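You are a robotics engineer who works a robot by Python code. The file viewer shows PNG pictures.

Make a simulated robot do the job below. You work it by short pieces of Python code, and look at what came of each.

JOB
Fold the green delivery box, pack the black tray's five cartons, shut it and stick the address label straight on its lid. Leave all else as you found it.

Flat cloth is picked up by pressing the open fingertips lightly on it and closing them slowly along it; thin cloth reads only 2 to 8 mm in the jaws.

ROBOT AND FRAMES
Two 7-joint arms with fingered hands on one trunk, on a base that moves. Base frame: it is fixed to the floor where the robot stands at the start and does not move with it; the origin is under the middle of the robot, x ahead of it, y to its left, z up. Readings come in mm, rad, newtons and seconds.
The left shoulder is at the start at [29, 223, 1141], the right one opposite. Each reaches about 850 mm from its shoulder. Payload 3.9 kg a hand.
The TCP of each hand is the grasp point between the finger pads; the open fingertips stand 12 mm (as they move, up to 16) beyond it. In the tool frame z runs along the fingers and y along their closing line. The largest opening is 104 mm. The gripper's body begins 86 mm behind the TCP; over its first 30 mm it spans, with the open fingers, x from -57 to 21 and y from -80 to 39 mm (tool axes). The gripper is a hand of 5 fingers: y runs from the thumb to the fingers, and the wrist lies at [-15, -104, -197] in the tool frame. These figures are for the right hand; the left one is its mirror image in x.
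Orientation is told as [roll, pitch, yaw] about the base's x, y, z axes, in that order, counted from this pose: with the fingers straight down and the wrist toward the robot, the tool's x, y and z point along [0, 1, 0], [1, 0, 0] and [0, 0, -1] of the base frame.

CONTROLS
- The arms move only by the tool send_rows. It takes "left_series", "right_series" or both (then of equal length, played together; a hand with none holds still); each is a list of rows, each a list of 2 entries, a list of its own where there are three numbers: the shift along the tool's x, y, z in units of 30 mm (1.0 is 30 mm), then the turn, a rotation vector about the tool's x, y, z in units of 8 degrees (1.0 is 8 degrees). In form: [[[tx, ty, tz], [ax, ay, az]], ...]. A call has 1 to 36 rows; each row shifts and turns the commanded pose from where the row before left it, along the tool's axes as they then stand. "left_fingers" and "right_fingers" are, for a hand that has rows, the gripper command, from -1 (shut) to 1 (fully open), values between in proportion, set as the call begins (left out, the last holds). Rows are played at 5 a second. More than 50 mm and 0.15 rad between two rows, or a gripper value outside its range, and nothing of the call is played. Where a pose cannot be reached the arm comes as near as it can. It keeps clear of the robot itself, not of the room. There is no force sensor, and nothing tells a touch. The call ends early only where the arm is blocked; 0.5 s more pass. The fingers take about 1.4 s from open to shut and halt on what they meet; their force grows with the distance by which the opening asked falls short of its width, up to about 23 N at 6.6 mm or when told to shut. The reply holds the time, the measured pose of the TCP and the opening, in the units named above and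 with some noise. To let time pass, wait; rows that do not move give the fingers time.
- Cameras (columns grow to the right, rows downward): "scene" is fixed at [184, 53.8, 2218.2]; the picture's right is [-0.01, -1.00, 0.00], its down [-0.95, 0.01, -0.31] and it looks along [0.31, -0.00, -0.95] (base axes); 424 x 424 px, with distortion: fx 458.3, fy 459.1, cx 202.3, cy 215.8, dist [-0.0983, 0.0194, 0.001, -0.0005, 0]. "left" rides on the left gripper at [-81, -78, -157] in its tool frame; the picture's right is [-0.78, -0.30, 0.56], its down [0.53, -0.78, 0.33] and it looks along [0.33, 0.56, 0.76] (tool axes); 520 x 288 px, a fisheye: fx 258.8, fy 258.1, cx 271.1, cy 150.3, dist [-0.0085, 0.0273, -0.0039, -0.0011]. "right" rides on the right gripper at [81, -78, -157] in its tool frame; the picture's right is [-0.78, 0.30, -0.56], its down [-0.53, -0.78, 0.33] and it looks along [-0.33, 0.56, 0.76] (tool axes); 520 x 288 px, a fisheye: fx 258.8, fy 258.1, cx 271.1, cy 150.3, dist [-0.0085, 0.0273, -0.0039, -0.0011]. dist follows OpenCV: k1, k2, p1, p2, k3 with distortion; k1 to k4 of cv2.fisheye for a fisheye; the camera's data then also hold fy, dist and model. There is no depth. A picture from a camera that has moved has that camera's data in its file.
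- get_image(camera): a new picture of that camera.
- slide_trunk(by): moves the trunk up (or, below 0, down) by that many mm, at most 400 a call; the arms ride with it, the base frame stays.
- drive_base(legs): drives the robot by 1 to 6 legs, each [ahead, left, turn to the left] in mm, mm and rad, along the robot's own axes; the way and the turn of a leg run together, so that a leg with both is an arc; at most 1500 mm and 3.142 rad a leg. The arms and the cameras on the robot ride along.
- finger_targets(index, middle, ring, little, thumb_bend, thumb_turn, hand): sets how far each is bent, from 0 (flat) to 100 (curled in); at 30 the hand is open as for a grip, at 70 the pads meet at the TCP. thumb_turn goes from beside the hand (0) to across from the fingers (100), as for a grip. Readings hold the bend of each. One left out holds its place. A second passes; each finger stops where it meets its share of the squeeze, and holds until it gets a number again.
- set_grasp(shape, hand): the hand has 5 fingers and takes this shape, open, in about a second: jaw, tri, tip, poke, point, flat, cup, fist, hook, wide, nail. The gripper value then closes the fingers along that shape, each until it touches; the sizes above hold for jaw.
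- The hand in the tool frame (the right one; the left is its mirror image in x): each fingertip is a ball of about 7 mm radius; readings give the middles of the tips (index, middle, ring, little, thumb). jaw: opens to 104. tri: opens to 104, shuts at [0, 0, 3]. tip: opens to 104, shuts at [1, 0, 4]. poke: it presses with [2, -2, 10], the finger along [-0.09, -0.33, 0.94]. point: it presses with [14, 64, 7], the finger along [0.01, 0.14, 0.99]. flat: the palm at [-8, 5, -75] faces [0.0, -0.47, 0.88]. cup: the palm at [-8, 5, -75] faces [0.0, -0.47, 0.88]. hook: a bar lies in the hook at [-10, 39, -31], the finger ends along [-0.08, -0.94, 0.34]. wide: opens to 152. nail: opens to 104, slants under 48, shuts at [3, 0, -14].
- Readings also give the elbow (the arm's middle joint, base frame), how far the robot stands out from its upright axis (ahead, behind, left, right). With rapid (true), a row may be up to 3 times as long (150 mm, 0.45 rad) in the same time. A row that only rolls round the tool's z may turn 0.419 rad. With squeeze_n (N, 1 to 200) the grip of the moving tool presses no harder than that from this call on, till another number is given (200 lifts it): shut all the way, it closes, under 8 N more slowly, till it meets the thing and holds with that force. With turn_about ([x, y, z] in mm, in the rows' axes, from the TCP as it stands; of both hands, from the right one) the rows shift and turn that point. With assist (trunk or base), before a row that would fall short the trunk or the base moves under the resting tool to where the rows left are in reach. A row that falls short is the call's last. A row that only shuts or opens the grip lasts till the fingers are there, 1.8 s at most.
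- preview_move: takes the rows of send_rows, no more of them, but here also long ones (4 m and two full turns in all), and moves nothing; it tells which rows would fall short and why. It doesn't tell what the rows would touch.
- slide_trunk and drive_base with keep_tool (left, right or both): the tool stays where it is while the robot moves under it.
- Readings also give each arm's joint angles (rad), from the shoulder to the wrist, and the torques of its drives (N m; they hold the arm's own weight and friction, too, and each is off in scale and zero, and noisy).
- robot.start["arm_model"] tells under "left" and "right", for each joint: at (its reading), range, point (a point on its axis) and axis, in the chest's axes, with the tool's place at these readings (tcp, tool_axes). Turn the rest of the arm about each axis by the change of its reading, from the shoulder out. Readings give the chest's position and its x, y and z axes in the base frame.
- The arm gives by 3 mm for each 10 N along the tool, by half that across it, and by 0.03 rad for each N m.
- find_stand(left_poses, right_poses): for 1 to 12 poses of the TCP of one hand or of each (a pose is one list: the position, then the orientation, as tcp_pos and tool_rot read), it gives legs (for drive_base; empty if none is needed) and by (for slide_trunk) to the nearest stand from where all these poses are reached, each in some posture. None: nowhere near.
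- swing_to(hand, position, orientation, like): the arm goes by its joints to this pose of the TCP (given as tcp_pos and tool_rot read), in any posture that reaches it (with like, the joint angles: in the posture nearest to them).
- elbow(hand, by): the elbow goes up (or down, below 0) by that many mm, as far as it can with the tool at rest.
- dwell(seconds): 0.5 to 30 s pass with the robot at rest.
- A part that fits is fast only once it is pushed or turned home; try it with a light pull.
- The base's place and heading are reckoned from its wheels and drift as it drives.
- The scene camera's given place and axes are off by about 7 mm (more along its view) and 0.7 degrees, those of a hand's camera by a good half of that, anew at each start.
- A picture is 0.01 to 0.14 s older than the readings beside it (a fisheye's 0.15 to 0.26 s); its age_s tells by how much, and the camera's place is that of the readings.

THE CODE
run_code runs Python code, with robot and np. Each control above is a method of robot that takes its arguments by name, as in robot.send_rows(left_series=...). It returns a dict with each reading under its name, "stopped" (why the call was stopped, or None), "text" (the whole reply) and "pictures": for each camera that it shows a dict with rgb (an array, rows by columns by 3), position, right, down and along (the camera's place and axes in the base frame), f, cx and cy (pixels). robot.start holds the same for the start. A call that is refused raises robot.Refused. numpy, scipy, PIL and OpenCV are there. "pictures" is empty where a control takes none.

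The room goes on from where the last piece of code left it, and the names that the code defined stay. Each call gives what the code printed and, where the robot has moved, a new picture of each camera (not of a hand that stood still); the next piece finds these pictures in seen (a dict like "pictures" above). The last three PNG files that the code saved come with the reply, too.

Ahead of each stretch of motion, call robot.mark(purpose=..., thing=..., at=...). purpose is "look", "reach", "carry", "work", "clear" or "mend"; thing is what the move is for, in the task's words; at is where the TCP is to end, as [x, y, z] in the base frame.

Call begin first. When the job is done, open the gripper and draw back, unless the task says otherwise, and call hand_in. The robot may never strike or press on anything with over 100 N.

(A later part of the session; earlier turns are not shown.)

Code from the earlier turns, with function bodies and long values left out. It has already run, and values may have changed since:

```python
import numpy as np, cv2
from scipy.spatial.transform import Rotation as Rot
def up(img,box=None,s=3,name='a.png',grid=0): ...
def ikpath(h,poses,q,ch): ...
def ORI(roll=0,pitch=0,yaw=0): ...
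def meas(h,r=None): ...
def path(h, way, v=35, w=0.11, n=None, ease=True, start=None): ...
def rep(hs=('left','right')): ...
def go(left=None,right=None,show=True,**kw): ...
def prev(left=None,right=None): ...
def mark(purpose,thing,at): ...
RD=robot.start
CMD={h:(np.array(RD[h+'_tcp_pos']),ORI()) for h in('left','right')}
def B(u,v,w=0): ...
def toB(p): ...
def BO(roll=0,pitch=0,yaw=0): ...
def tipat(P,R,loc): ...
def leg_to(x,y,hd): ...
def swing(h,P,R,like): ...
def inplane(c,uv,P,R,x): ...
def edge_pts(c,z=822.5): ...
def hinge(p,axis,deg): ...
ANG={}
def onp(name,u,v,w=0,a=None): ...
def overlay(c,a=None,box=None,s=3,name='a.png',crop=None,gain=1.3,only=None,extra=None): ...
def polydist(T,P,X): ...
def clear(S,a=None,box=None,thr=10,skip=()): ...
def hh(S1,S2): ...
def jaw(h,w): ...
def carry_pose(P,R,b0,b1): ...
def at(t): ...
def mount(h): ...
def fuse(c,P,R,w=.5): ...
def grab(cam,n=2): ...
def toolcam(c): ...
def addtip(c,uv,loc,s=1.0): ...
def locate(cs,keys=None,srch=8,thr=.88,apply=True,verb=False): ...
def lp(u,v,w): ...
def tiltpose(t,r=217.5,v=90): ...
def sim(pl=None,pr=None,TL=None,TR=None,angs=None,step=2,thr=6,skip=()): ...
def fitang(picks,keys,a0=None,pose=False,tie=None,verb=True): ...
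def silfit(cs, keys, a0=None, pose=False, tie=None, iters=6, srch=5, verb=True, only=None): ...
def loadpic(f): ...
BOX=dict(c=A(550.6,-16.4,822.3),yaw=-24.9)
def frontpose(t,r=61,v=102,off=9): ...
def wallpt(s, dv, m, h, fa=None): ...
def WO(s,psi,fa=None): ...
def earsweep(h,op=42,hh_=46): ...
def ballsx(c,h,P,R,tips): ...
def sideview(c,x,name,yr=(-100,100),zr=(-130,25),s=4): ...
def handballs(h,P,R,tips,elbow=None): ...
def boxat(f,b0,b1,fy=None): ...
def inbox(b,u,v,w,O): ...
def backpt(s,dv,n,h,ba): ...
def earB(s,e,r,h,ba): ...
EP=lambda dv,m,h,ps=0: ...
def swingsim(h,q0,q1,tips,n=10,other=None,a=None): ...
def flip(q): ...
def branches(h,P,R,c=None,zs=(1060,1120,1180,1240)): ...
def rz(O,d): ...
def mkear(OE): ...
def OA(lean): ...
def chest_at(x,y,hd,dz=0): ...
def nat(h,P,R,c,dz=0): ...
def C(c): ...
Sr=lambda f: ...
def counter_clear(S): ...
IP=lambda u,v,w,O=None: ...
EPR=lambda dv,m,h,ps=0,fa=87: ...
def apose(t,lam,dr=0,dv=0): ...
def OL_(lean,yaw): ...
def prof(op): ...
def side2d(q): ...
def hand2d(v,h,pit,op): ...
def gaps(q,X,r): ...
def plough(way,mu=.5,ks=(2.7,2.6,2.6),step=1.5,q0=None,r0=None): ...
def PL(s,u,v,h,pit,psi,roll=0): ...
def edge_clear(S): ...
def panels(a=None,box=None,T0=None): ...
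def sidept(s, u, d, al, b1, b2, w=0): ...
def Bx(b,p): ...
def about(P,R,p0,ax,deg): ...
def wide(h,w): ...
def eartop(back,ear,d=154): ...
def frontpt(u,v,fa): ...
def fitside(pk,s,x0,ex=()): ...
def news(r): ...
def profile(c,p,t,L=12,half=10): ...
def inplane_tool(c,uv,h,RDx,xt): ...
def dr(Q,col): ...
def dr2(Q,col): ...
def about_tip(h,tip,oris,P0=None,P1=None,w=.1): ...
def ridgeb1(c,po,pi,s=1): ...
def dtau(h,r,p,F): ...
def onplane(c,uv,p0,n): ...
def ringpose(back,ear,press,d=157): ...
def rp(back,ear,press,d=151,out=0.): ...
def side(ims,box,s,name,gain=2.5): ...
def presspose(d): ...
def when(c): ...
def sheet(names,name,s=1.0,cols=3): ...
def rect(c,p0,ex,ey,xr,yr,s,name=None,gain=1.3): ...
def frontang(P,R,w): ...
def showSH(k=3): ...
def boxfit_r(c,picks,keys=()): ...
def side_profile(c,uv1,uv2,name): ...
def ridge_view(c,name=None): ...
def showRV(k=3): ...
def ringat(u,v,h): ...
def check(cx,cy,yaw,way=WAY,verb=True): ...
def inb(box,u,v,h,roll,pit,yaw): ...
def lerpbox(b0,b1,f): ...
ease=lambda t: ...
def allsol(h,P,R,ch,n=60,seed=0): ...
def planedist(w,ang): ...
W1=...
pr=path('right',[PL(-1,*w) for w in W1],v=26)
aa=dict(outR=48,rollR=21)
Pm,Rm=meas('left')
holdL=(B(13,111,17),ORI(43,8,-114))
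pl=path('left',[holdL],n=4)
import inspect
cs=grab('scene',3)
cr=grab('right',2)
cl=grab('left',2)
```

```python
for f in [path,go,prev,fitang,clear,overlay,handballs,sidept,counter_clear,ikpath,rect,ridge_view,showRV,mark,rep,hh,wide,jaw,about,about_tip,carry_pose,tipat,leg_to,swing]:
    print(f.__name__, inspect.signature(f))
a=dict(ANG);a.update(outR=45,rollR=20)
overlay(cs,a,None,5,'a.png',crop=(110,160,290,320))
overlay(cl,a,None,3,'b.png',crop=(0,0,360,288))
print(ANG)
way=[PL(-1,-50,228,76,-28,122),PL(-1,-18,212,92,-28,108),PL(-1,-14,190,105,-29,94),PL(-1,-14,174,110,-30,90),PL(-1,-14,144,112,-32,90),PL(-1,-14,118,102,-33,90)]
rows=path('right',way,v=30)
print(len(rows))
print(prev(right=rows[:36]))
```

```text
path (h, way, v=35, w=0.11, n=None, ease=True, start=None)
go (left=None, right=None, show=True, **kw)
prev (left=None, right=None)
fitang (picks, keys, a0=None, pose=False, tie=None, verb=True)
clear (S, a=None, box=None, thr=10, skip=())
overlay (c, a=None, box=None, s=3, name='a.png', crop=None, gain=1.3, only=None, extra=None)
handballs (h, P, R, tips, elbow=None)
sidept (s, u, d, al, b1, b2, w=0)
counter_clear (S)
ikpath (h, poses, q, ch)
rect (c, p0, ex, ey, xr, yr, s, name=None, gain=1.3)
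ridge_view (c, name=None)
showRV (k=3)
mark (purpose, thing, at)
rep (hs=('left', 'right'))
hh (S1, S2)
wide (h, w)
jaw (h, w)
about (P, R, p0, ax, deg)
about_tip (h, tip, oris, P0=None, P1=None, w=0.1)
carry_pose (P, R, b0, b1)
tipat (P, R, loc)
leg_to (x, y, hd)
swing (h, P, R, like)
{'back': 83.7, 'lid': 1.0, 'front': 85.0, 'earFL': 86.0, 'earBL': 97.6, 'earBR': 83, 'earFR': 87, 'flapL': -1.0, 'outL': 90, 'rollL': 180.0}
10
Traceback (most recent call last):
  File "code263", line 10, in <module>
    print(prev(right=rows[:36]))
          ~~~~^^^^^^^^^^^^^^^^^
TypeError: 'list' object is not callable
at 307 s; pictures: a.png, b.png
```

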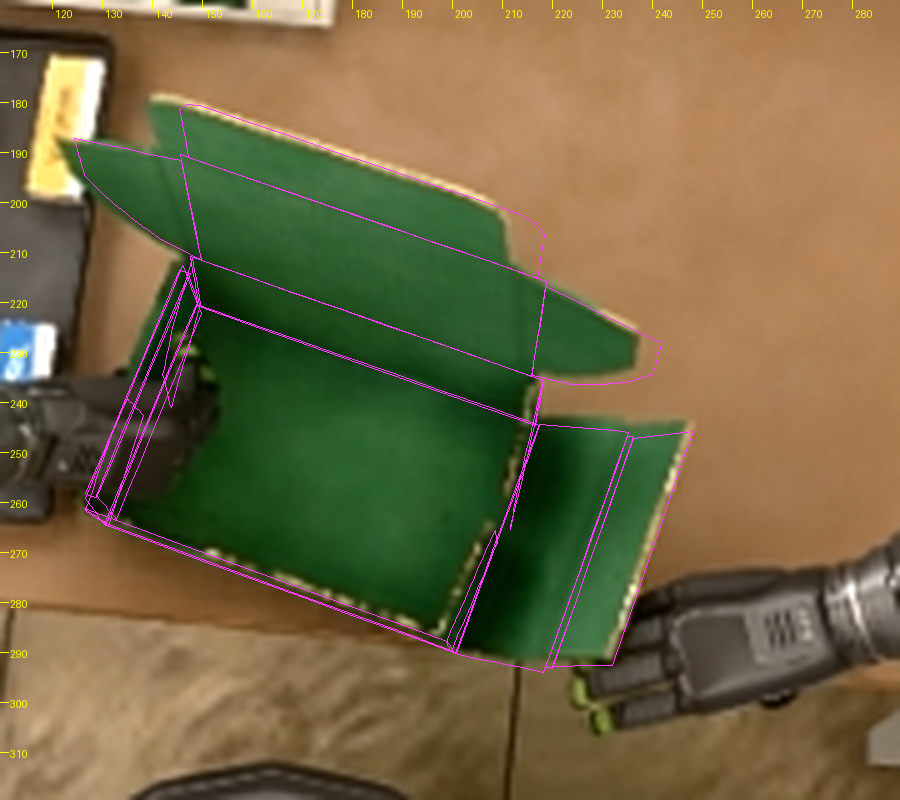

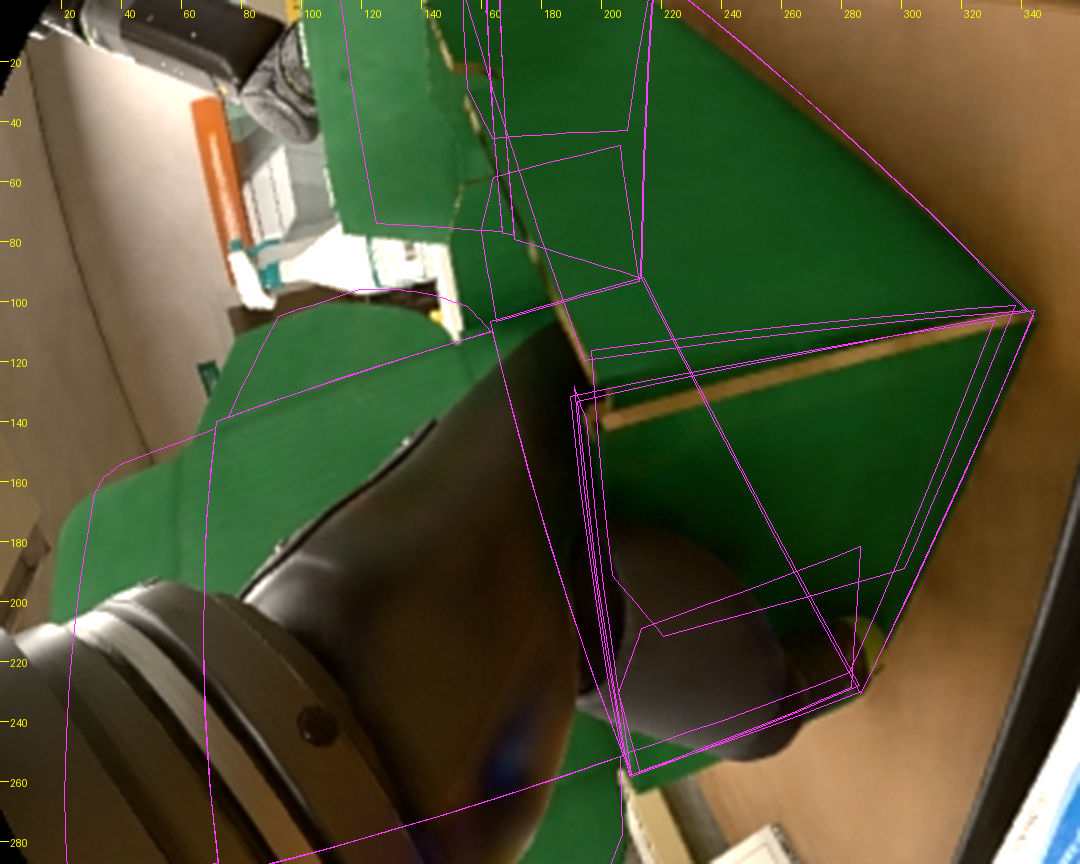

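```python
import dis,gc,types
c=[o for o in gc.get_objects() if isinstance(o,types.FunctionType) and o.__name__=='rows']
print(c)
dis.dis(prev)
dis.dis(go)
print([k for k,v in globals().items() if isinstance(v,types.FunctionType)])
```

```text
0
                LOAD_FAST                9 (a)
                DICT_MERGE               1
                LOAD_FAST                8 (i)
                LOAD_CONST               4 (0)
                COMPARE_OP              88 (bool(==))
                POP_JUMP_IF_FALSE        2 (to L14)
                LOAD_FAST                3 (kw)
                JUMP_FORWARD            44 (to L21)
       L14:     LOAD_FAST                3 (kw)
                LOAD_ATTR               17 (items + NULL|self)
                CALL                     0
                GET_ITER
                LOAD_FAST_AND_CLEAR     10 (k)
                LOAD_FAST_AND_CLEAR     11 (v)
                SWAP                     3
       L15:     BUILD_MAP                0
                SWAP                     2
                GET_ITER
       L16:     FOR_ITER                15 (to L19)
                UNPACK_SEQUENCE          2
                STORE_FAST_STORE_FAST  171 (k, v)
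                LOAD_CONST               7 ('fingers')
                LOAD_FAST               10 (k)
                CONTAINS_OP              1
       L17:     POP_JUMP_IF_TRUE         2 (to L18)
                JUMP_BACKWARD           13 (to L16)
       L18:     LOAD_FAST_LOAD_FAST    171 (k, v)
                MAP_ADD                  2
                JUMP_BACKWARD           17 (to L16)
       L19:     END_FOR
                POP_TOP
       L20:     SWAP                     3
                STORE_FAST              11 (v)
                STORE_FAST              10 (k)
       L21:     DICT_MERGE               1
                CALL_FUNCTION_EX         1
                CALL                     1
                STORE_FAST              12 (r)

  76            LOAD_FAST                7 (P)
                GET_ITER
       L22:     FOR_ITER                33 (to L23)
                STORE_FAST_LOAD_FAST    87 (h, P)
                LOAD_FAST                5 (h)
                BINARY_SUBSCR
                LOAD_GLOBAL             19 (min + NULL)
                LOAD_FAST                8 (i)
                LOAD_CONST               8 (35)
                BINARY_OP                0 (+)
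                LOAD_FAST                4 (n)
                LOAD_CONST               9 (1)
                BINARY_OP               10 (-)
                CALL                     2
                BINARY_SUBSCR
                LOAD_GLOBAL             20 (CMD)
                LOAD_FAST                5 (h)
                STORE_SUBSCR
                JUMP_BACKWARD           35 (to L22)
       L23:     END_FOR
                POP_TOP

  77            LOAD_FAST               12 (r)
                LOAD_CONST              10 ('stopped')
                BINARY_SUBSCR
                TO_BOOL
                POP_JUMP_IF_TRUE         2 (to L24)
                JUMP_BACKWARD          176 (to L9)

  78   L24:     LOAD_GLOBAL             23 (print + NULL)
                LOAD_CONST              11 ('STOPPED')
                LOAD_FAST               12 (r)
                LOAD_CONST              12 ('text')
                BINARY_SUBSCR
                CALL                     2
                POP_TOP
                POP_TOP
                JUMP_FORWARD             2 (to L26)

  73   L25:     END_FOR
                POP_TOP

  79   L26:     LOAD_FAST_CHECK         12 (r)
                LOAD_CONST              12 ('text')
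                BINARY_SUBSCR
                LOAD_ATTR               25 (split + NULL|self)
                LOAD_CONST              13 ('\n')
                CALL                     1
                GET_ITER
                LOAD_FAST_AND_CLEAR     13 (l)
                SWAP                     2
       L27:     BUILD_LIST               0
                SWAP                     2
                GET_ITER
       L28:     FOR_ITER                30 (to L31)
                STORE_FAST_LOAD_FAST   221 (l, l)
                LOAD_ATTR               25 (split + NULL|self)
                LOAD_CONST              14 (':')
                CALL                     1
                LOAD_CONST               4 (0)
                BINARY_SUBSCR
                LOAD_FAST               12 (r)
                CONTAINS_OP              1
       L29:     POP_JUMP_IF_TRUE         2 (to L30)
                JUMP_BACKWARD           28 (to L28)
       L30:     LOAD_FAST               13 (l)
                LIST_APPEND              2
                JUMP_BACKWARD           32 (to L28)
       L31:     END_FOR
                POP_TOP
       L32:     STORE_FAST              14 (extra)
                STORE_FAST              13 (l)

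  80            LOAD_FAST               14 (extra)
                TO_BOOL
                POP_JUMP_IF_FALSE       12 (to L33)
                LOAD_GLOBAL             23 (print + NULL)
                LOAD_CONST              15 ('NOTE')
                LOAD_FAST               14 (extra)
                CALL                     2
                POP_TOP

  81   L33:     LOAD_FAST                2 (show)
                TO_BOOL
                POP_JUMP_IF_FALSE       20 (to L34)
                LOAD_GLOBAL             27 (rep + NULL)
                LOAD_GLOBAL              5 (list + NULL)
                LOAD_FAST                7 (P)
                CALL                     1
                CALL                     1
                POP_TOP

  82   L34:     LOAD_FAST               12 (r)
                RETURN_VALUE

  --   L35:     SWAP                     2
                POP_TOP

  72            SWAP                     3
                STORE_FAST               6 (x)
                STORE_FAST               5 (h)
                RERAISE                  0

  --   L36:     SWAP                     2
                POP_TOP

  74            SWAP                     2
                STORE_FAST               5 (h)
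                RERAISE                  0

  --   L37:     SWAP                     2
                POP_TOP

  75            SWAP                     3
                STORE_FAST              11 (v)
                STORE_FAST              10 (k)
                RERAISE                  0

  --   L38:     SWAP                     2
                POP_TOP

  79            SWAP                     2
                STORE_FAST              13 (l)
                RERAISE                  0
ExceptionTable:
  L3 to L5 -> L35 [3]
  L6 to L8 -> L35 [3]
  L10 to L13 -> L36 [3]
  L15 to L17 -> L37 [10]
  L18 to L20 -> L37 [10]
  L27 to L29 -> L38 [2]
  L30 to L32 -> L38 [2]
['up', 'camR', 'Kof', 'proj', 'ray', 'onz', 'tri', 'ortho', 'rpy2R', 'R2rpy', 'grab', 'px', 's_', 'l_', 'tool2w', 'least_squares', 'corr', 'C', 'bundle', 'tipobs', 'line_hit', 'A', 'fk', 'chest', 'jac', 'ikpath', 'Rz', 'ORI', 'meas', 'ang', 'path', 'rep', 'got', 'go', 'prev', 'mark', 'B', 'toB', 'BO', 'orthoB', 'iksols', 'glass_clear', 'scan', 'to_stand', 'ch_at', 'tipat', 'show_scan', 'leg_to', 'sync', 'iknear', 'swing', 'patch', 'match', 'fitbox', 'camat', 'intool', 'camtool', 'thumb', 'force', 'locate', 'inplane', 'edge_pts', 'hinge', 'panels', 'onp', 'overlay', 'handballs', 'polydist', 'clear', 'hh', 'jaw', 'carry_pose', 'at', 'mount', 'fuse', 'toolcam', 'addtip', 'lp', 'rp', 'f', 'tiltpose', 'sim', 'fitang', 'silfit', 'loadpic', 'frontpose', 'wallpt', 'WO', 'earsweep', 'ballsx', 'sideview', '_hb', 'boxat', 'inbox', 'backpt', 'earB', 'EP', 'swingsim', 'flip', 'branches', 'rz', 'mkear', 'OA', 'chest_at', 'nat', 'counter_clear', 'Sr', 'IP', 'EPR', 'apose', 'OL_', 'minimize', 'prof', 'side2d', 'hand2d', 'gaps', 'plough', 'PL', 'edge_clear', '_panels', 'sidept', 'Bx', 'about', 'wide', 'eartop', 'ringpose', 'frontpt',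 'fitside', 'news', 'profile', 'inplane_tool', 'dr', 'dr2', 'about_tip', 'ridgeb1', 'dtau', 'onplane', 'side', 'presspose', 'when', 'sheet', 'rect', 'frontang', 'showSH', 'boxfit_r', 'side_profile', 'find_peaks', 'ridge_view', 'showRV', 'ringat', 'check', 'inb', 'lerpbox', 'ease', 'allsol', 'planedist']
at 307 s; pictures: none, as the robot has not moved
```

```python
import io
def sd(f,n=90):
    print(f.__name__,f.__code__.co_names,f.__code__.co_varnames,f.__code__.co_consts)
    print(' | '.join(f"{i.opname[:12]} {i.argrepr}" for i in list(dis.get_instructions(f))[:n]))
sd(prev,140);sd(go,110);sd(path,20)
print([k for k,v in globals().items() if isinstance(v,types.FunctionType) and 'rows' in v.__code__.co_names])
print(type(rows[0]),rows[0])
```

```text
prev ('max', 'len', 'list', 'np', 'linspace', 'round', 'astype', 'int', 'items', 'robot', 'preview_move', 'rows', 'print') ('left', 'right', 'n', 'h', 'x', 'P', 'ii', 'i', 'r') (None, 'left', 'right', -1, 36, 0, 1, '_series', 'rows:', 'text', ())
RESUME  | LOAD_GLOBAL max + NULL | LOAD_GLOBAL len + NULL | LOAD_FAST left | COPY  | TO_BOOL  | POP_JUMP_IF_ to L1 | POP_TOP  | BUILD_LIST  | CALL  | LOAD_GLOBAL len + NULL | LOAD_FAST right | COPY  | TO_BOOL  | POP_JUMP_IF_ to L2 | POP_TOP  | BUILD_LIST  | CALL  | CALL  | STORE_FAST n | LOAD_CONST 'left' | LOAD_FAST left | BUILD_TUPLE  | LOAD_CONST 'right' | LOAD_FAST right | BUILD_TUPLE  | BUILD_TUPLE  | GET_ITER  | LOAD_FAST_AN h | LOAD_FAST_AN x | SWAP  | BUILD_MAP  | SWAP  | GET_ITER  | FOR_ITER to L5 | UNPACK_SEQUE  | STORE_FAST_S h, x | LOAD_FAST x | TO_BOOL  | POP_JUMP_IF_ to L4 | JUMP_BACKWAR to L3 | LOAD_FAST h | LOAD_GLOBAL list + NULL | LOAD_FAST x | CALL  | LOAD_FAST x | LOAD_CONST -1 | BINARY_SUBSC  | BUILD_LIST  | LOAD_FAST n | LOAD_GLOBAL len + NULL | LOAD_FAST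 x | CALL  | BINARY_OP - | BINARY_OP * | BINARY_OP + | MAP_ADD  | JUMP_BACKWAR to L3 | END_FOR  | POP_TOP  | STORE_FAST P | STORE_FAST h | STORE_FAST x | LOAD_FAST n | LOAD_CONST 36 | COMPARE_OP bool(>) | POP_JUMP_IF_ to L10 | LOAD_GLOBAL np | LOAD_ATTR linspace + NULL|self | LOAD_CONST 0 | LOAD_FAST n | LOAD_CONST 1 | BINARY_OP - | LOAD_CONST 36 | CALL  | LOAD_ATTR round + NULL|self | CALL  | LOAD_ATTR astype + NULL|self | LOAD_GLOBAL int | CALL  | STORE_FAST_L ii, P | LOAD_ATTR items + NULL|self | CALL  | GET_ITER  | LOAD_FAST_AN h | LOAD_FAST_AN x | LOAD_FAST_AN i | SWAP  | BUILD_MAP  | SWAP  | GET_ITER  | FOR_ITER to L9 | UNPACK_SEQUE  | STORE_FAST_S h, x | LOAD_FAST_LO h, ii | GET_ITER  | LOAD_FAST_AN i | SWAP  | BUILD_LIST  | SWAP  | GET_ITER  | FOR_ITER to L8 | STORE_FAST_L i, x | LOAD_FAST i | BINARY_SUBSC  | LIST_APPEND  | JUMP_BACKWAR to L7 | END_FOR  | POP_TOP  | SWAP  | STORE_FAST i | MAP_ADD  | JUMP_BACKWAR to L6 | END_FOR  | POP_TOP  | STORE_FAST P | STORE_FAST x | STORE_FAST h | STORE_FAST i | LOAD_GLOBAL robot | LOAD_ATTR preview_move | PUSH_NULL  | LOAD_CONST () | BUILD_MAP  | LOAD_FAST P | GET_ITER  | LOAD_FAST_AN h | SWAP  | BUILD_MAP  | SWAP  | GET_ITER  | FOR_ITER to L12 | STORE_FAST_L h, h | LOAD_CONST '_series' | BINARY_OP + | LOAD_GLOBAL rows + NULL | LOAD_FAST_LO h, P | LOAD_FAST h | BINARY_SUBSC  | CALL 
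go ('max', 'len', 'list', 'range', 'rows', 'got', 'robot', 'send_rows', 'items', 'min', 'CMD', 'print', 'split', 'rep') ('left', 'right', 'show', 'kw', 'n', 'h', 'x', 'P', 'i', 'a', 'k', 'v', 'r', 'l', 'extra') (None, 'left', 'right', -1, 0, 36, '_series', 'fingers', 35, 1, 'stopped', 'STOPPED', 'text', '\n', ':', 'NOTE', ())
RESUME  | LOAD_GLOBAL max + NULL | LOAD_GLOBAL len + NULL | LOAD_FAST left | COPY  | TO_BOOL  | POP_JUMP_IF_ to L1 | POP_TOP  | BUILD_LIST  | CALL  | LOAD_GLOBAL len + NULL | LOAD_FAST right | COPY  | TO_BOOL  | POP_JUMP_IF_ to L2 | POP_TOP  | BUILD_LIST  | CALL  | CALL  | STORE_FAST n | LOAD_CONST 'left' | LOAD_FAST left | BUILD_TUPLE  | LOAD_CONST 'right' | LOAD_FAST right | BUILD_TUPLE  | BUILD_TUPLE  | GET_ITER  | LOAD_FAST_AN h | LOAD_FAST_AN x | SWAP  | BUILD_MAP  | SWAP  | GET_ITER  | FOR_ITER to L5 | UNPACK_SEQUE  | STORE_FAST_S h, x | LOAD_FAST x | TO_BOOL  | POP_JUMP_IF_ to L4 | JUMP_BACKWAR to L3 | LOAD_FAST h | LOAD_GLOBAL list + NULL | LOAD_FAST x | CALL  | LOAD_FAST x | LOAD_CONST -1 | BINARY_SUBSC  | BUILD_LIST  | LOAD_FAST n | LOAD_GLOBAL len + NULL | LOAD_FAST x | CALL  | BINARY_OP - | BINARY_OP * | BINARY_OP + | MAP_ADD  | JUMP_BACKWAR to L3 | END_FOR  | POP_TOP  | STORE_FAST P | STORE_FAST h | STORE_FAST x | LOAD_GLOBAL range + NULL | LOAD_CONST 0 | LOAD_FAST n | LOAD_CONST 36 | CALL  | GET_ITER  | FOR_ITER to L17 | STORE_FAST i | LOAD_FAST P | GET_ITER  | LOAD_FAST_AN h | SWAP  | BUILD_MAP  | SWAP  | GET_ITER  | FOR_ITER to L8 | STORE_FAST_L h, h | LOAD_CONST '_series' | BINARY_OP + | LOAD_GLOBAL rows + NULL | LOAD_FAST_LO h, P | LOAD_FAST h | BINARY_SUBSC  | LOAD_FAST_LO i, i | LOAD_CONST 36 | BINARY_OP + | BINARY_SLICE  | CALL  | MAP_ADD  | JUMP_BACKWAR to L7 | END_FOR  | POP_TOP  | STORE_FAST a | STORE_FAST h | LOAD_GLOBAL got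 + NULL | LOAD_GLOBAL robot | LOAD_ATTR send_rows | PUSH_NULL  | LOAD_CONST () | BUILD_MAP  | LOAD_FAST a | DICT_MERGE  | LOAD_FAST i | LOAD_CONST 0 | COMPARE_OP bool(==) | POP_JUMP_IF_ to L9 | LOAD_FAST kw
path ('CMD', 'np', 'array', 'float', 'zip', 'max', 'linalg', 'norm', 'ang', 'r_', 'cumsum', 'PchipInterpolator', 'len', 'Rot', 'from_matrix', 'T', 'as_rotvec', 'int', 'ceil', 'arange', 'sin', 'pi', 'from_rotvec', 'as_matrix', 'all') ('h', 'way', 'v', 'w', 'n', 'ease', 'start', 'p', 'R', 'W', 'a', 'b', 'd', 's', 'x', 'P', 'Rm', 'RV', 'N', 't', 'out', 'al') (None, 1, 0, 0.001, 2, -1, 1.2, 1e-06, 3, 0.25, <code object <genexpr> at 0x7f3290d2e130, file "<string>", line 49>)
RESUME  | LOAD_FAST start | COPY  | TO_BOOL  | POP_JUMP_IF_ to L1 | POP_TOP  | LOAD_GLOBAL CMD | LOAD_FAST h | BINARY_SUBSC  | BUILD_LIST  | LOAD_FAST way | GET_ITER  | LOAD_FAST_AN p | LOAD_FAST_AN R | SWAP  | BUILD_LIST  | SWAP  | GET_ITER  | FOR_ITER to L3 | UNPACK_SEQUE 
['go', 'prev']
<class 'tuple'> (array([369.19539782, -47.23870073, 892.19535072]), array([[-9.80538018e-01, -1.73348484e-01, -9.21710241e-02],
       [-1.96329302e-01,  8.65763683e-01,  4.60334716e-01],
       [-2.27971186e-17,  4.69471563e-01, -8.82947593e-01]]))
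at 307 s; pictures: none, as the robot has not moved
```

```python
def rows(h,poses):
    p,R=CMD[h];o=[]
    for q_,S_ in poses:
        d=R.T@(np.asarray(q_,float)-p)/30.
        rv=np.degrees(Rot.from_matrix(R.T@S_).as_rotvec())/8.
        o.append([[float(x) for x in d],[float(x) for x in rv]]);p,R=np.asarray(q_,float),S_
    return o
_rows=rows
print(BO(0,-28,122)-CMD['right'][1])
way=[PL(-1,-50,228,76,-28,122),PL(-1,-18,212,92,-28,108),PL(-1,-14,190,105,-29,94),PL(-1,-14,174,110,-30,90),PL(-1,-14,144,112,-32,90),PL(-1,-14,118,102,-33,90)]
pr_=path('right',way,v=8)
print(len(pr_))
prev(right=pr_)
print(rows('right',pr_)[:3])
for w in [(-73,240,58,-28,122),(-50,228,76,-28,122),(-18,212,92,-28,108)]:
    for an in [(45,10,10),(55,12,12),(65,15,15)]:
        print(w,an,planedist(w,an))
```

```text
[[ 0.00000000e+00  8.32667268e-17 -1.38777878e-17]
 [ 0.00000000e+00  2.22044605e-16  1.11022302e-16]
 [ 8.95802282e-17  5.55111512e-17 -1.11022302e-16]]
26
26 rows: every row is in reach
right fingertips at the last pose, as now bent (base frame): [[457.0, 78.0, 942.0], [473.0, 72.0, 942.0], [487.0, 65.0, 946.0], [499.0, 55.0, 957.0], [440.0, 15.0, 901.0]]
[[[-0.129781295078388, 0.041109440885398287, -0.09671047480551567], [-1.9777855046101435e-16, 3.866314084958847e-16, -6.442616437449762e-16]], [[-0.1343766112900294, 0.039870373289185614, -0.09588256463775442], [0.0, 2.2190114584221269e-16, -4.5238878150759416e-17]], [[-0.14154605719833604, 0.03890798615486022, -0.09606222104607386], [1.755164437471502e-16, -2.2959283259884233e-16, 4.761280267786125e-16]]]
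(-73, 240, 58, -28, 122) (45, 10, 10) {'index': (np.float64(9.4), -93), 'middle': (np.float64(-9.1), -84), 'ring': (np.float64(-10.2), -65), 'little': (np.float64(-3.9), -53)}
(-73, 240, 58, -28, 122) (55, 12, 12) {'index': (np.float64(37.3), -93), 'middle': (np.float64(18.3), -84), 'ring': (np.float64(17.5), -65), 'little': (np.float64(16.6), -53)}
(-73, 240, 58, -28, 122) (65, 15, 15) {'index': (np.float64(53.6), -97), 'middle': (np.float64(43.6), -84), 'ring': (np.float64(37.6), -68), 'little': (np.float64(34.2), -53)}
(-50, 228, 76, -28, 122) (45, 10, 10) {'index': (np.float64(-9.1), -70), 'middle': (np.float64(-27.6), -61), 'ring': (np.float64(-28.7), -42), 'little': (np.float64(-22.4), -30)}
(-50, 228, 76, -28, 122) (55, 12, 12) {'index': (np.float64(22.1), -70), 'middle': (np.float64(3.1), -61), 'ring': (np.float64(2.3), -42), 'little': (np.float64(1.4), -30)}
(-50, 228, 76, -28, 122) (65, 15, 15) {'index': (np.float64(43.2), -74), 'middle': (np.float64(33.2), -61), 'ring': (np.float64(27.2), -45), 'little': (np.float64(23.8), -30)}
(-18, 212, 92, -28, 108) (45, 10, 10) {'index': (np.float64(-34.1), -32), 'middle': (np.float64(-50.2), -19), 'ring': (np.float64(-47.2), -1), 'little': (np.float64(-38.0), 13)}
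(-18, 212, 92, -28, 108) (55, 12, 12) {'index': (np.float64(-0.7), -32), 'middle': (np.float64(-17.1), -19), 'ring': (np.float64(-13.5), -1), 'little': (np.float64(-11.3), 13)}
(-18, 212, 92, -28, 108) (65, 15, 15) {'index': (np.float64(23.8), -34), 'middle': (np.float64(17.1), -19), 'ring': (np.float64(15.1), -3), 'little': (np.float64(15.4), 13)}
at 307 s; pictures: scene
```

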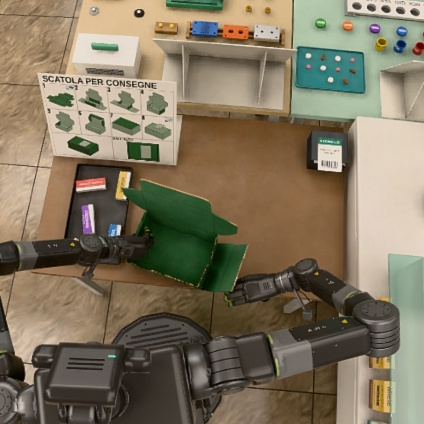

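```python
mark('work','green delivery box: right side wall',PL(-1,-36,221,83,-28,118)[0])
pr_=path('right',[PL(-1,-50,228,76,-28,122),PL(-1,-36,221,83,-28,118)],v=5)
pl_=path('left',[(B(13,111,17),ORI(43,12,-114))],n=len(pr_))
print(len(pr_))
r=go(left=pl_,right=pr_)
cs=grab('scene',3);cr=grab('right',2);cl=grab('left',2)
a=dict(ANG);a.update(outR=58,rollR=25)
overlay(cs,a,None,5,'a.png',crop=(110,160,290,320))
overlay(cl,a,None,3,'b.png',crop=(0,0,360,288))
print(RD['right_bend'],RD['left_bend'])
```

```text
12
t 310.0 stopped None
left tcp [557.3 251.5 841.6] rpy [  43.5   12.4 -114.2] err [-0.2  2.7  2.3] [ 0.1 -0.6 -0.3] w 3.4 elbow [398.3, 579.7, 1221.6]
   q [1.463, 0.26, -2.285, 1.642, 0.141, -0.154, 0.154] tau [14.44, -0.69, 3.37, 1.23, -0.41, 0.15, -0.34] bend [70.0, 71.0, 71.0, 72.0, 65.0, 100.0]
   tips [[-3.6, 6.8, 3.8], [10.4, 3.7, 2.9], [27.0, 4.1, -1.3], [42.9, 1.7, -12.1], [0.5, -14.6, 3.1]]
right tcp [394.1 -44.9 905.3] rpy [ -0.3 -28.3  97.6] err [-0.3 -0.4  0. ] [ 0.3 -0.2  0.1] w 62.9 elbow [244.7, -302.7, 1258.1]
   q [-0.187, 1.59, -0.665, 1.803, -0.278, 1.004, 0.836] tau [4.76, 14.58, 5.26, 1.45, 0.88, 0.62, 0.06] bend [46.0, 46.0, 46.0, 46.0, 45.0, 99.0]
   tips [[5.9, 38.1, 3.4], [-11.4, 38.3, 4.3], [-27.3, 38.7, 1.3], [-41.8, 40.0, -11.6], [0.3, -38.3, 3.5]]
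[46.0, 46.0, 46.0, 46.0, 45.0, 99.0] [70.0, 71.0, 71.0, 72.0, 65.0, 100.0]
at 310 s; pictures: scene, right, left, a.png, b.png
```

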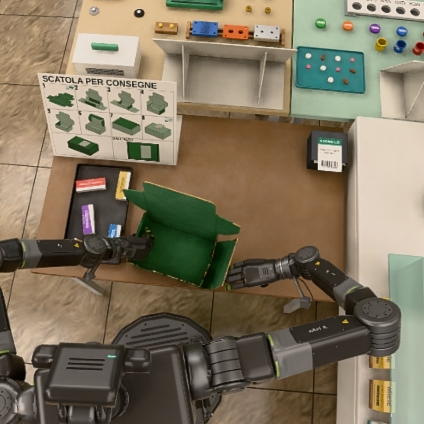

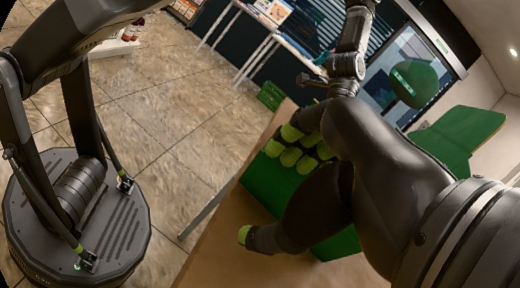

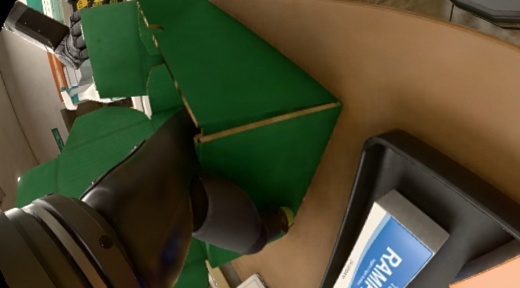

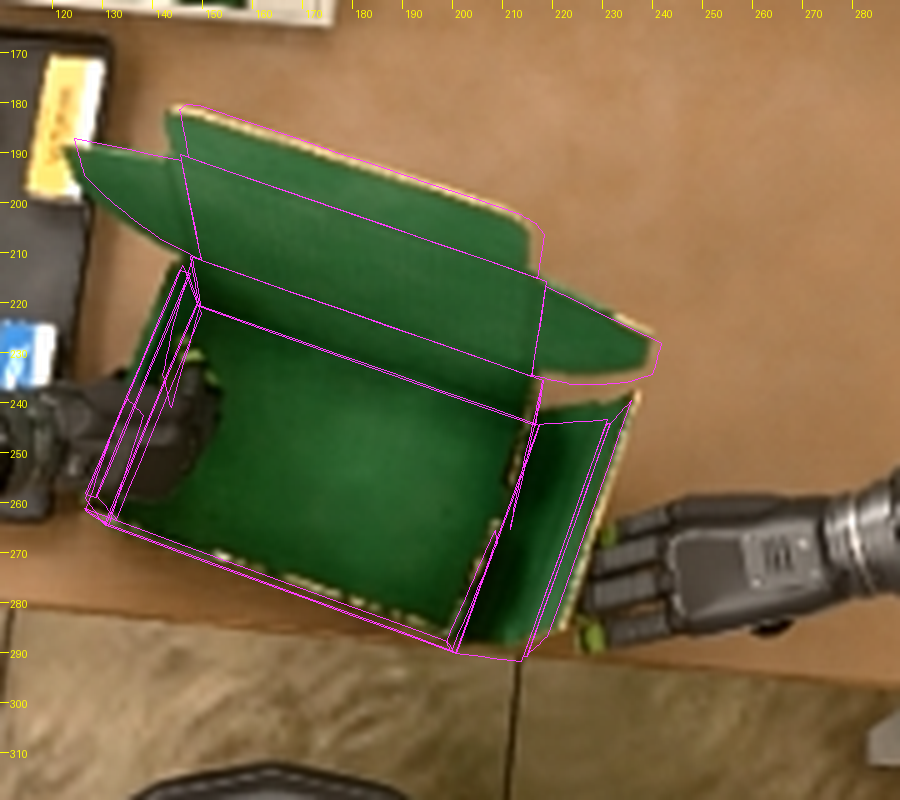

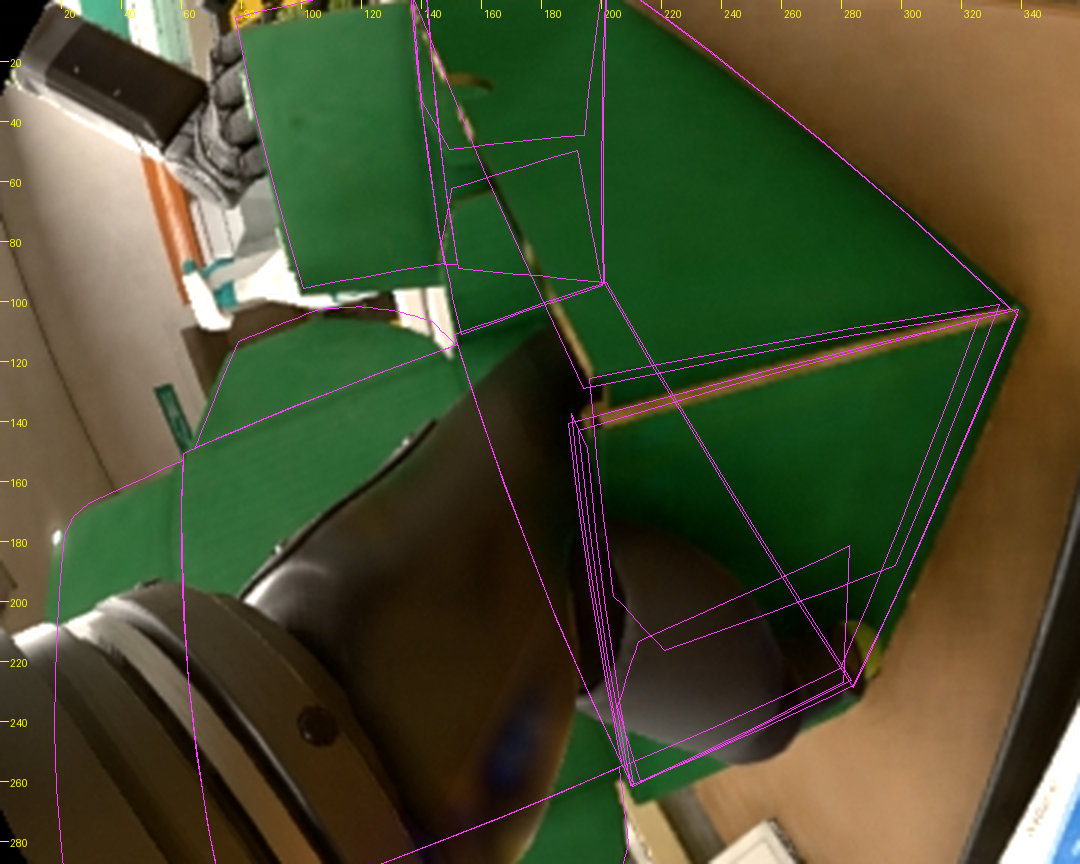

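```python
Pn=panels(dict(ANG,outR=58,rollR=25))
print(type(Pn))
for k,v in Pn.items():
    print(k,[np.round(x,1).tolist() if hasattr(x,'shape') else x for x in v][:4] if isinstance(v,(tuple,list)) else v)
up(cs['rgb'],(110,170,260,300),7,'a.png',grid=10)
up(cr['rgb'],(200,60,520,288),4,'b.png',grid=20)
up(cl['rgb'],(60,0,360,288),4,'c.png',grid=20)
```

```text
<class 'dict'>
base [[[0.9, 0.4, 0.0, 506.1], [-0.4, 0.9, 0.0, 149.5], [0.0, 0.0, 1.0, 822.3], [0.0, 0.0, 0.0, 1.0]], [[-76.5, -117.0], [76.5, -117.0], [76.5, 117.0], [-76.5, 117.0]]]
front [[[0.1, 0.4, 0.9, 441.5], [-0.0, 0.9, -0.4, 173.9], [-1.0, 0.0, 0.1, 745.4], [0.0, 0.0, 0.0, 1.0]], [[-76.5, -114.5], [-154.0, -114.5], [-154.0, 114.5], [-76.5, 114.5]]]
back [[[0.1, 0.4, -0.9, 569.1], [-0.0, 0.9, 0.4, 125.8], [1.0, 0.0, 0.1, 745.5], [0.0, 0.0, 0.0, 1.0]], [[76.5, -114.5], [155.0, -114.5], [155.0, 114.5], [76.5, 114.5]]]
lid [[[0.1, 0.4, -0.9, 571.6], [-0.0, 0.9, 0.4, 124.8], [1.0, 0.0, 0.1, 745.3], [0.0, 0.0, 0.0, 1.0]], [[155.0, -107.0], [302.0, -107.0], [302.0, 107.0], [155.0, 107.0]]]
tuck [[[0.1, 0.4, -0.9, 571.6], [-0.0, 0.9, 0.4, 124.8], [1.0, 0.0, 0.1, 745.3], [0.0, 0.0, 0.0, 1.0]], [[302.0, -102.0], [360.0, -102.0], [370.0, -97.0], [374.0, -88.0], [374.0, 88.0], [370.0, 97.0], [360.0, 102.0], [302.0, 102.0]]]
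earFL [[[0.1, 1.0, -0.3, 371.7], [-0.0, -0.3, -1.0, 313.3], [-1.0, 0.1, 0.0, 735.3], [0.0, 0.0, 0.0, 1.0]], [[-79.0, 114.5], [-79.0, 187.0], [-138.0, 187.0], [-149.0, 163.0], [-153.0, 114.5]]]
earBL [[[0.1, -1.0, -0.2, 721.0], [-0.0, 0.2, -1.0, 206.2], [1.0, 0.1, -0.0, 733.0], [0.0, 0.0, 0.0, 1.0]], [[79.0, 114.5], [79.0, 187.0], [137.0, 187.0], [148.0, 163.0], [152.0, 114.5]]]
flapL [[[0.1, 0.4, -0.9, 569.9], [-0.0, 0.9, 0.4, 125.5], [1.0, -0.0, 0.1, 745.4], [0.0, 0.0, 0.0, 1.0]], [[156.0, 107.0], [164.0, 131.0], [180.0, 149.0], [200.0, 165.0], [222.0, 176.0], [271.0, 176.0], [295.0, 107.0]]]
outL [[[0.9, 0.0, -0.4, 547.1], [-0.4, 0.0, -0.9, 258.3], [0.0, 1.0, 0.0, 704.5], [0.0, 0.0, 0.0, 1.0]], [[-77.0, 117.0], [-77.0, 196.0], [77.0, 196.0], [77.0, 117.0]]]
ridgeL [[[0.9, -0.4, -0.0, 616.6], [-0.4, -0.9, -0.0, 442.4], [0.0, 0.0, -1.0, 899.7], [0.0, 0.0, 0.0, 1.0]], [[-74.0, 196.0], [-74.0, 203.0], [74.0, 203.0], [74.0, 196.0]]]
inL [[[0.9, -0.0, 0.4, 545.2], [-0.4, -0.0, 0.9, 253.2], [0.0, -1.0, -0.0, 1103.5], [0.0, 0.0, 0.0, 1.0]], [[-73.0, 203.0], [-71.0, 279.0], [71.0, 279.0], [73.0, 203.0]]]
earFR [[[0.1, -0.9, 0.4, 296.2], [-0.0, 0.4, 0.9, 113.6], [-1.0, -0.1, 0.0, 735.3], [0.0, 0.0, 0.0, 1.0]], [[-79.0, -114.5], [-79.0, -187.0], [-138.0, -187.0], [-149.0, -163.0], [-153.0, -114.5]]]
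earBR [[[0.1, 1.0, 0.2, 640.2], [-0.0, -0.2, 1.0, -7.7], [1.0, -0.1, 0.0, 733.0], [0.0, 0.0, 0.0, 1.0]], [[79.0, -114.5], [79.0, -187.0], [137.0, -187.0], [148.0, -163.0], [152.0, -114.5]]]
flapR [[[0.1, 0.4, -0.9, 571.6], [-0.0, 0.9, 0.4, 124.8], [1.0, 0.0, 0.1, 745.3], [0.0, 0.0, 0.0, 1.0]], [[156.0, -107.0], [164.0, -131.0], [180.0, -149.0], [200.0, -165.0], [222.0, -176.0], [271.0, -176.0], [295.0, -107.0]]]
outR [[[0.9, 0.2, 0.3, 486.9], [-0.4, 0.5, 0.8, 98.7], [0.0, -0.8, 0.5, 722.7], [0.0, 0.0, 0.0, 1.0]], [[-77.0, -117.0], [-77.0, -196.0], [77.0, -196.0], [77.0, -117.0]]]
ridgeR [[[0.9, 0.1, 0.3, 473.4], [-0.4, 0.3, 0.9, 62.8], [0.0, -0.9, 0.3, 704.0], [0.0, 0.0, 0.0, 1.0]], [[-74.0, -196.0], [-74.0, -203.0], [74.0, -203.0], [74.0, -196.0]]]
inR [[[0.9, 0.0, 0.4, 458.2], [-0.4, 0.1, 0.9, 22.6], [0.0, -1.0, 0.1, 693.7], [0.0, 0.0, 0.0, 1.0]], [[-73.0, -203.0], [-71.0, -279.0], [71.0, -279.0], [73.0, -203.0]]]
at 310 s; pictures: a.png, b.png, c.png
```

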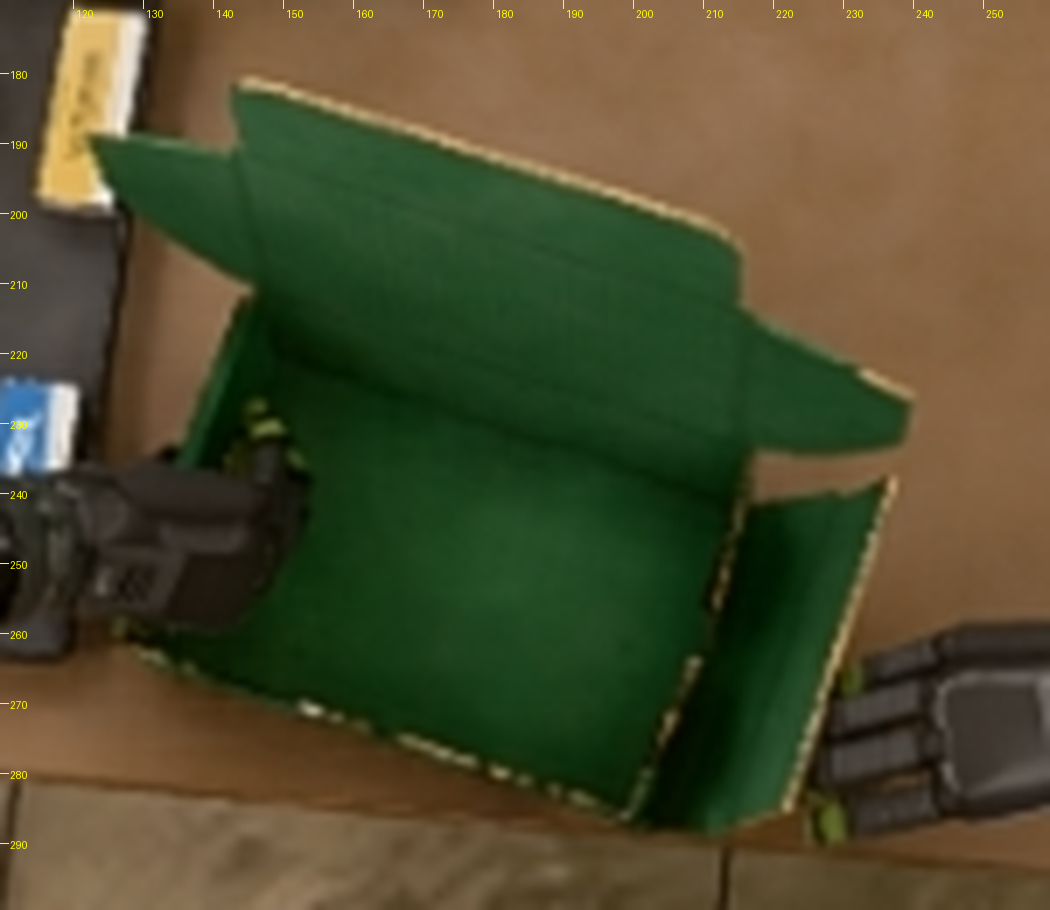

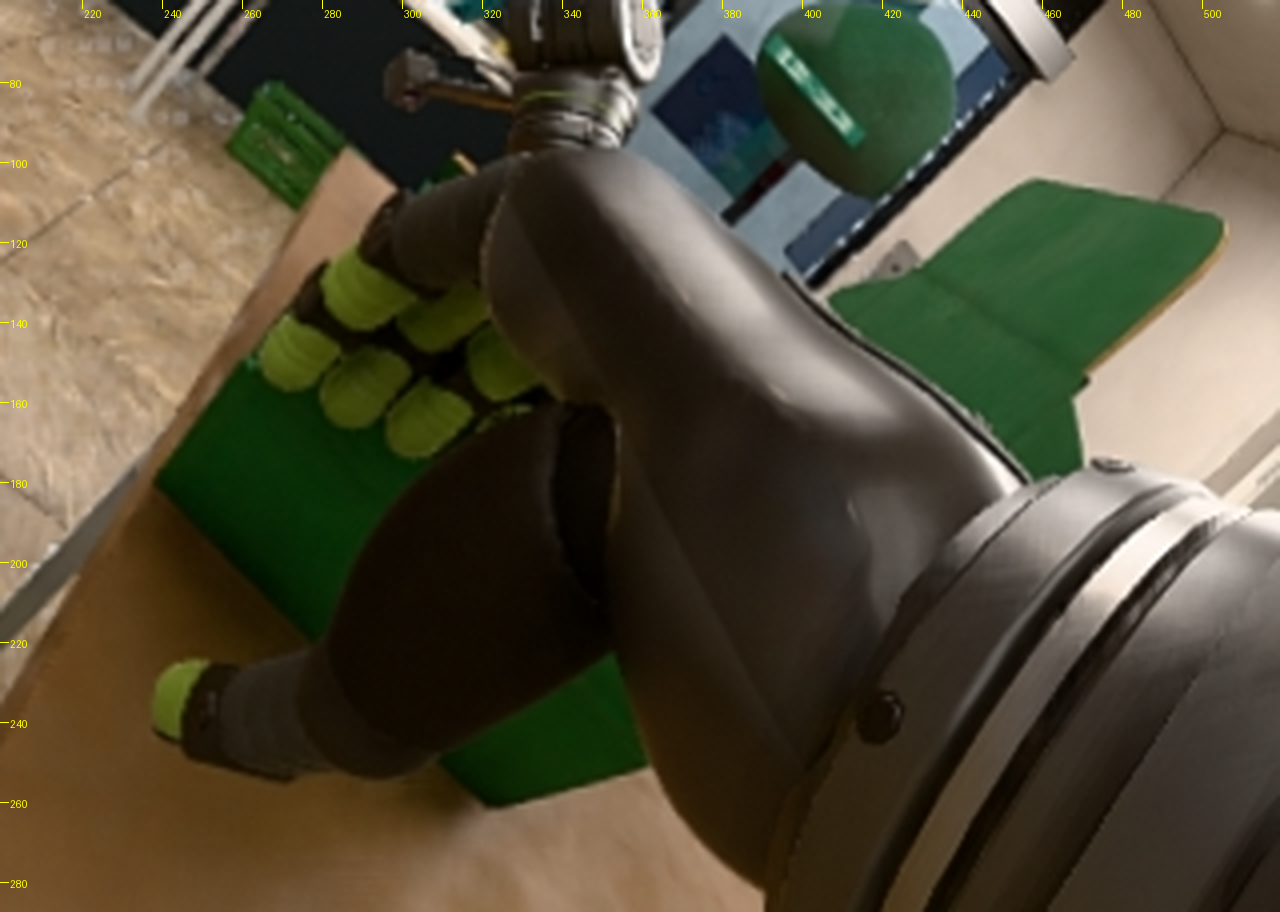

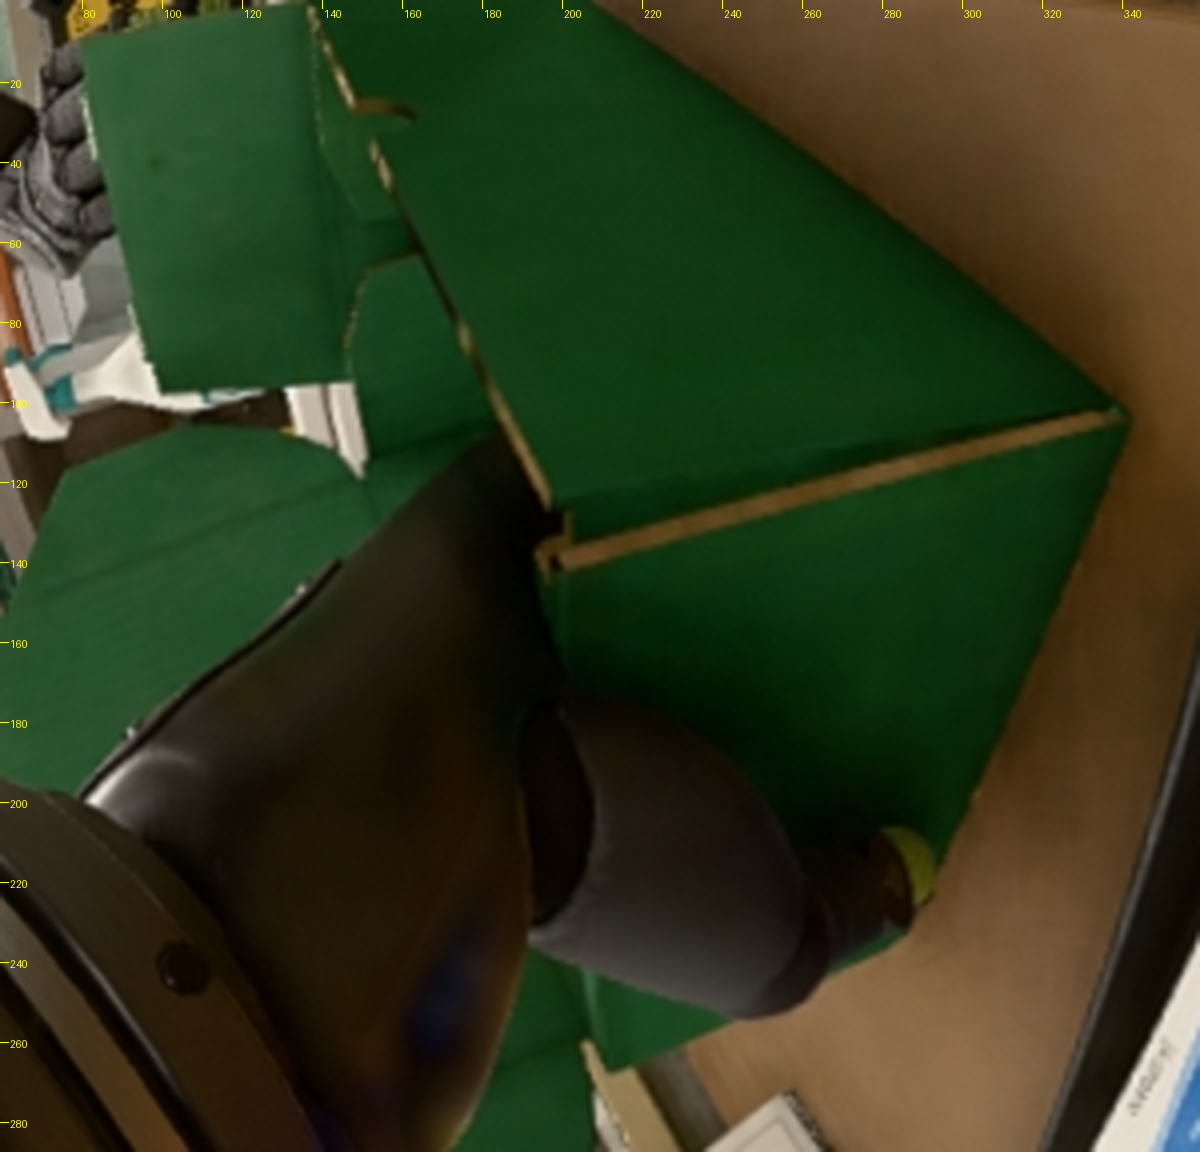

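```python
pk=[(cr,(238,179.5),'base',-77,-118),(cr,(322,261.5),'base',77,-118),(cl,(341.8,103.5),'base',-77.5,118.5),(cl,(286,233.5),'base',77,118.5),
(cs,(122.3,188.7),'flapL',271,176),(cs,(240.2,226.5),'flapR',271,-176),(cs,(237.5,237.8),'inR',71,-279),(cs,(221.8,285.3),'inR',-71,-279),(cs,(199.3,286.7),'front',-154,-114.5),
(cl,(79.5,9.5),'inR',-71,-279),(cl,(99.5,97.5),'inR',71,-279),(cl,(147,95),'outR',77,-196),(cl,(150,118),'back',155,-114.5)]
a0=dict(ANG,outR=58,rollR=25)
a,bx=fitang(pk,['back','front','outR','rollR','tipL'],a0=a0,pose=True)
print(a,bx)
```

```text
{'back': 84.6, 'front': 82.9, 'outR': 60.1, 'rollR': 12.9, 'tipL': 0.8} [2.8 1.6 1.5] res [ 0.5 -1.8 -1.  -1.  -1.1  0.3  0.6 -0.4 -0.8 -0.6 -0.1 -0.9  1.  -0.2
  1.3 -0.2 -0.  -0.  -1.7  0.2  0.5  0.6  3.3  1.   0.1 -1.8]
{'back': np.float64(84.59847330407474), 'lid': 1.0, 'front': np.float64(82.88377241708493), 'earFL': 86.0, 'earBL': 97.6, 'earBR': 83, 'earFR': 87, 'flapL': -1.0, 'outL': 90, 'rollL': 180.0, 'outR': np.float64(60.146122730266725), 'rollR': np.float64(12.889985477975133), 'tipL': np.float64(0.7833020994535831)} {'c': array([509.30982384, 150.04637398, 822.3       ]), 'yaw': np.float64(-19.16794323789874)}
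at 310 s; pictures: none, as the robot has not moved
```

```python
BOX.update(c=bx['c'].copy(),yaw=float(bx['yaw']));ANG.update(back=84.6,front=83.)
way=[PL(-1,-18,208,94,-28,106),PL(-1,-14,190,105,-29,94),PL(-1,-14,174,110,-30,90),PL(-1,-14,144,112,-32,90)]
pr_=path('right',way,v=6)
prev(right=pr_)
mark('work','green delivery box: right side wall',way[-1][0])
r=go(right=pr_)
rep(['left'])
cs=grab('scene',3);cr=grab('right',2);cl=grab('left',2)
a=dict(ANG);a.update(outR=88,rollR=60)
overlay(cs,a,None,5,'a.png',crop=(110,160,290,320))
overlay(cl,a,None,3,'b.png',crop=(0,0,360,288))
overlay(cr,a,None,3,'c.png',crop=(160,0,520,288))
```

```text
21 rows: every row is in reach
right fingertips at the last pose, as now bent (base frame): [[453.0, 53.0, 952.0], [470.0, 47.0, 952.0], [484.0, 41.0, 954.0], [497.0, 31.0, 966.0], [438.0, -11.0, 912.0]]
t 314.7 stopped None
right tcp [448.4  18.2 934.6] rpy [  0.  -32.2  70.7] err [-0.4 -0.4  0.3] [ 0.2 -0.1 -0.1] w 62.7 elbow [247.0, -305.3, 1270.9]
   q [-0.091, 1.632, -0.801, 2.046, 0.323, 0.553, 0.564] tau [5.5, 12.32, 5.5, 2.46, 0.35, 1.09, 0.11] bend [47.0, 46.0, 46.0, 46.0, 45.0, 99.0]
   tips [[5.8, 36.4, 4.2], [-11.4, 38.3, 4.3], [-26.5, 38.5, 0.7], [-41.8, 40.0, -11.6], [0.3, -38.3, 3.5]]
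t 314.7 stopped None
left tcp [556.8 251.  841.3] rpy [  43.4   12.3 -114.4] err [-0.7  2.2  2. ] [ 0.1 -0.4 -0.4] w 3.2 elbow [398.3, 579.7, 1221.6]
   q [1.463, 0.258, -2.286, 1.639, 0.143, -0.148, 0.155] tau [14.3, -0.43, 3.16, -0.25, -0.32, -0.05, -0.2] bend [70.0, 71.0, 71.0, 72.0, 65.0, 100.0]
   tips [[-3.6, 6.8, 3.8], [10.6, 3.4, 1.7], [27.0, 4.1, -1.3], [42.9, 1.7, -12.1], [1.7, -13.2, 3.4]]
at 315 s; pictures: scene, right, a.png, b.png, c.png
```

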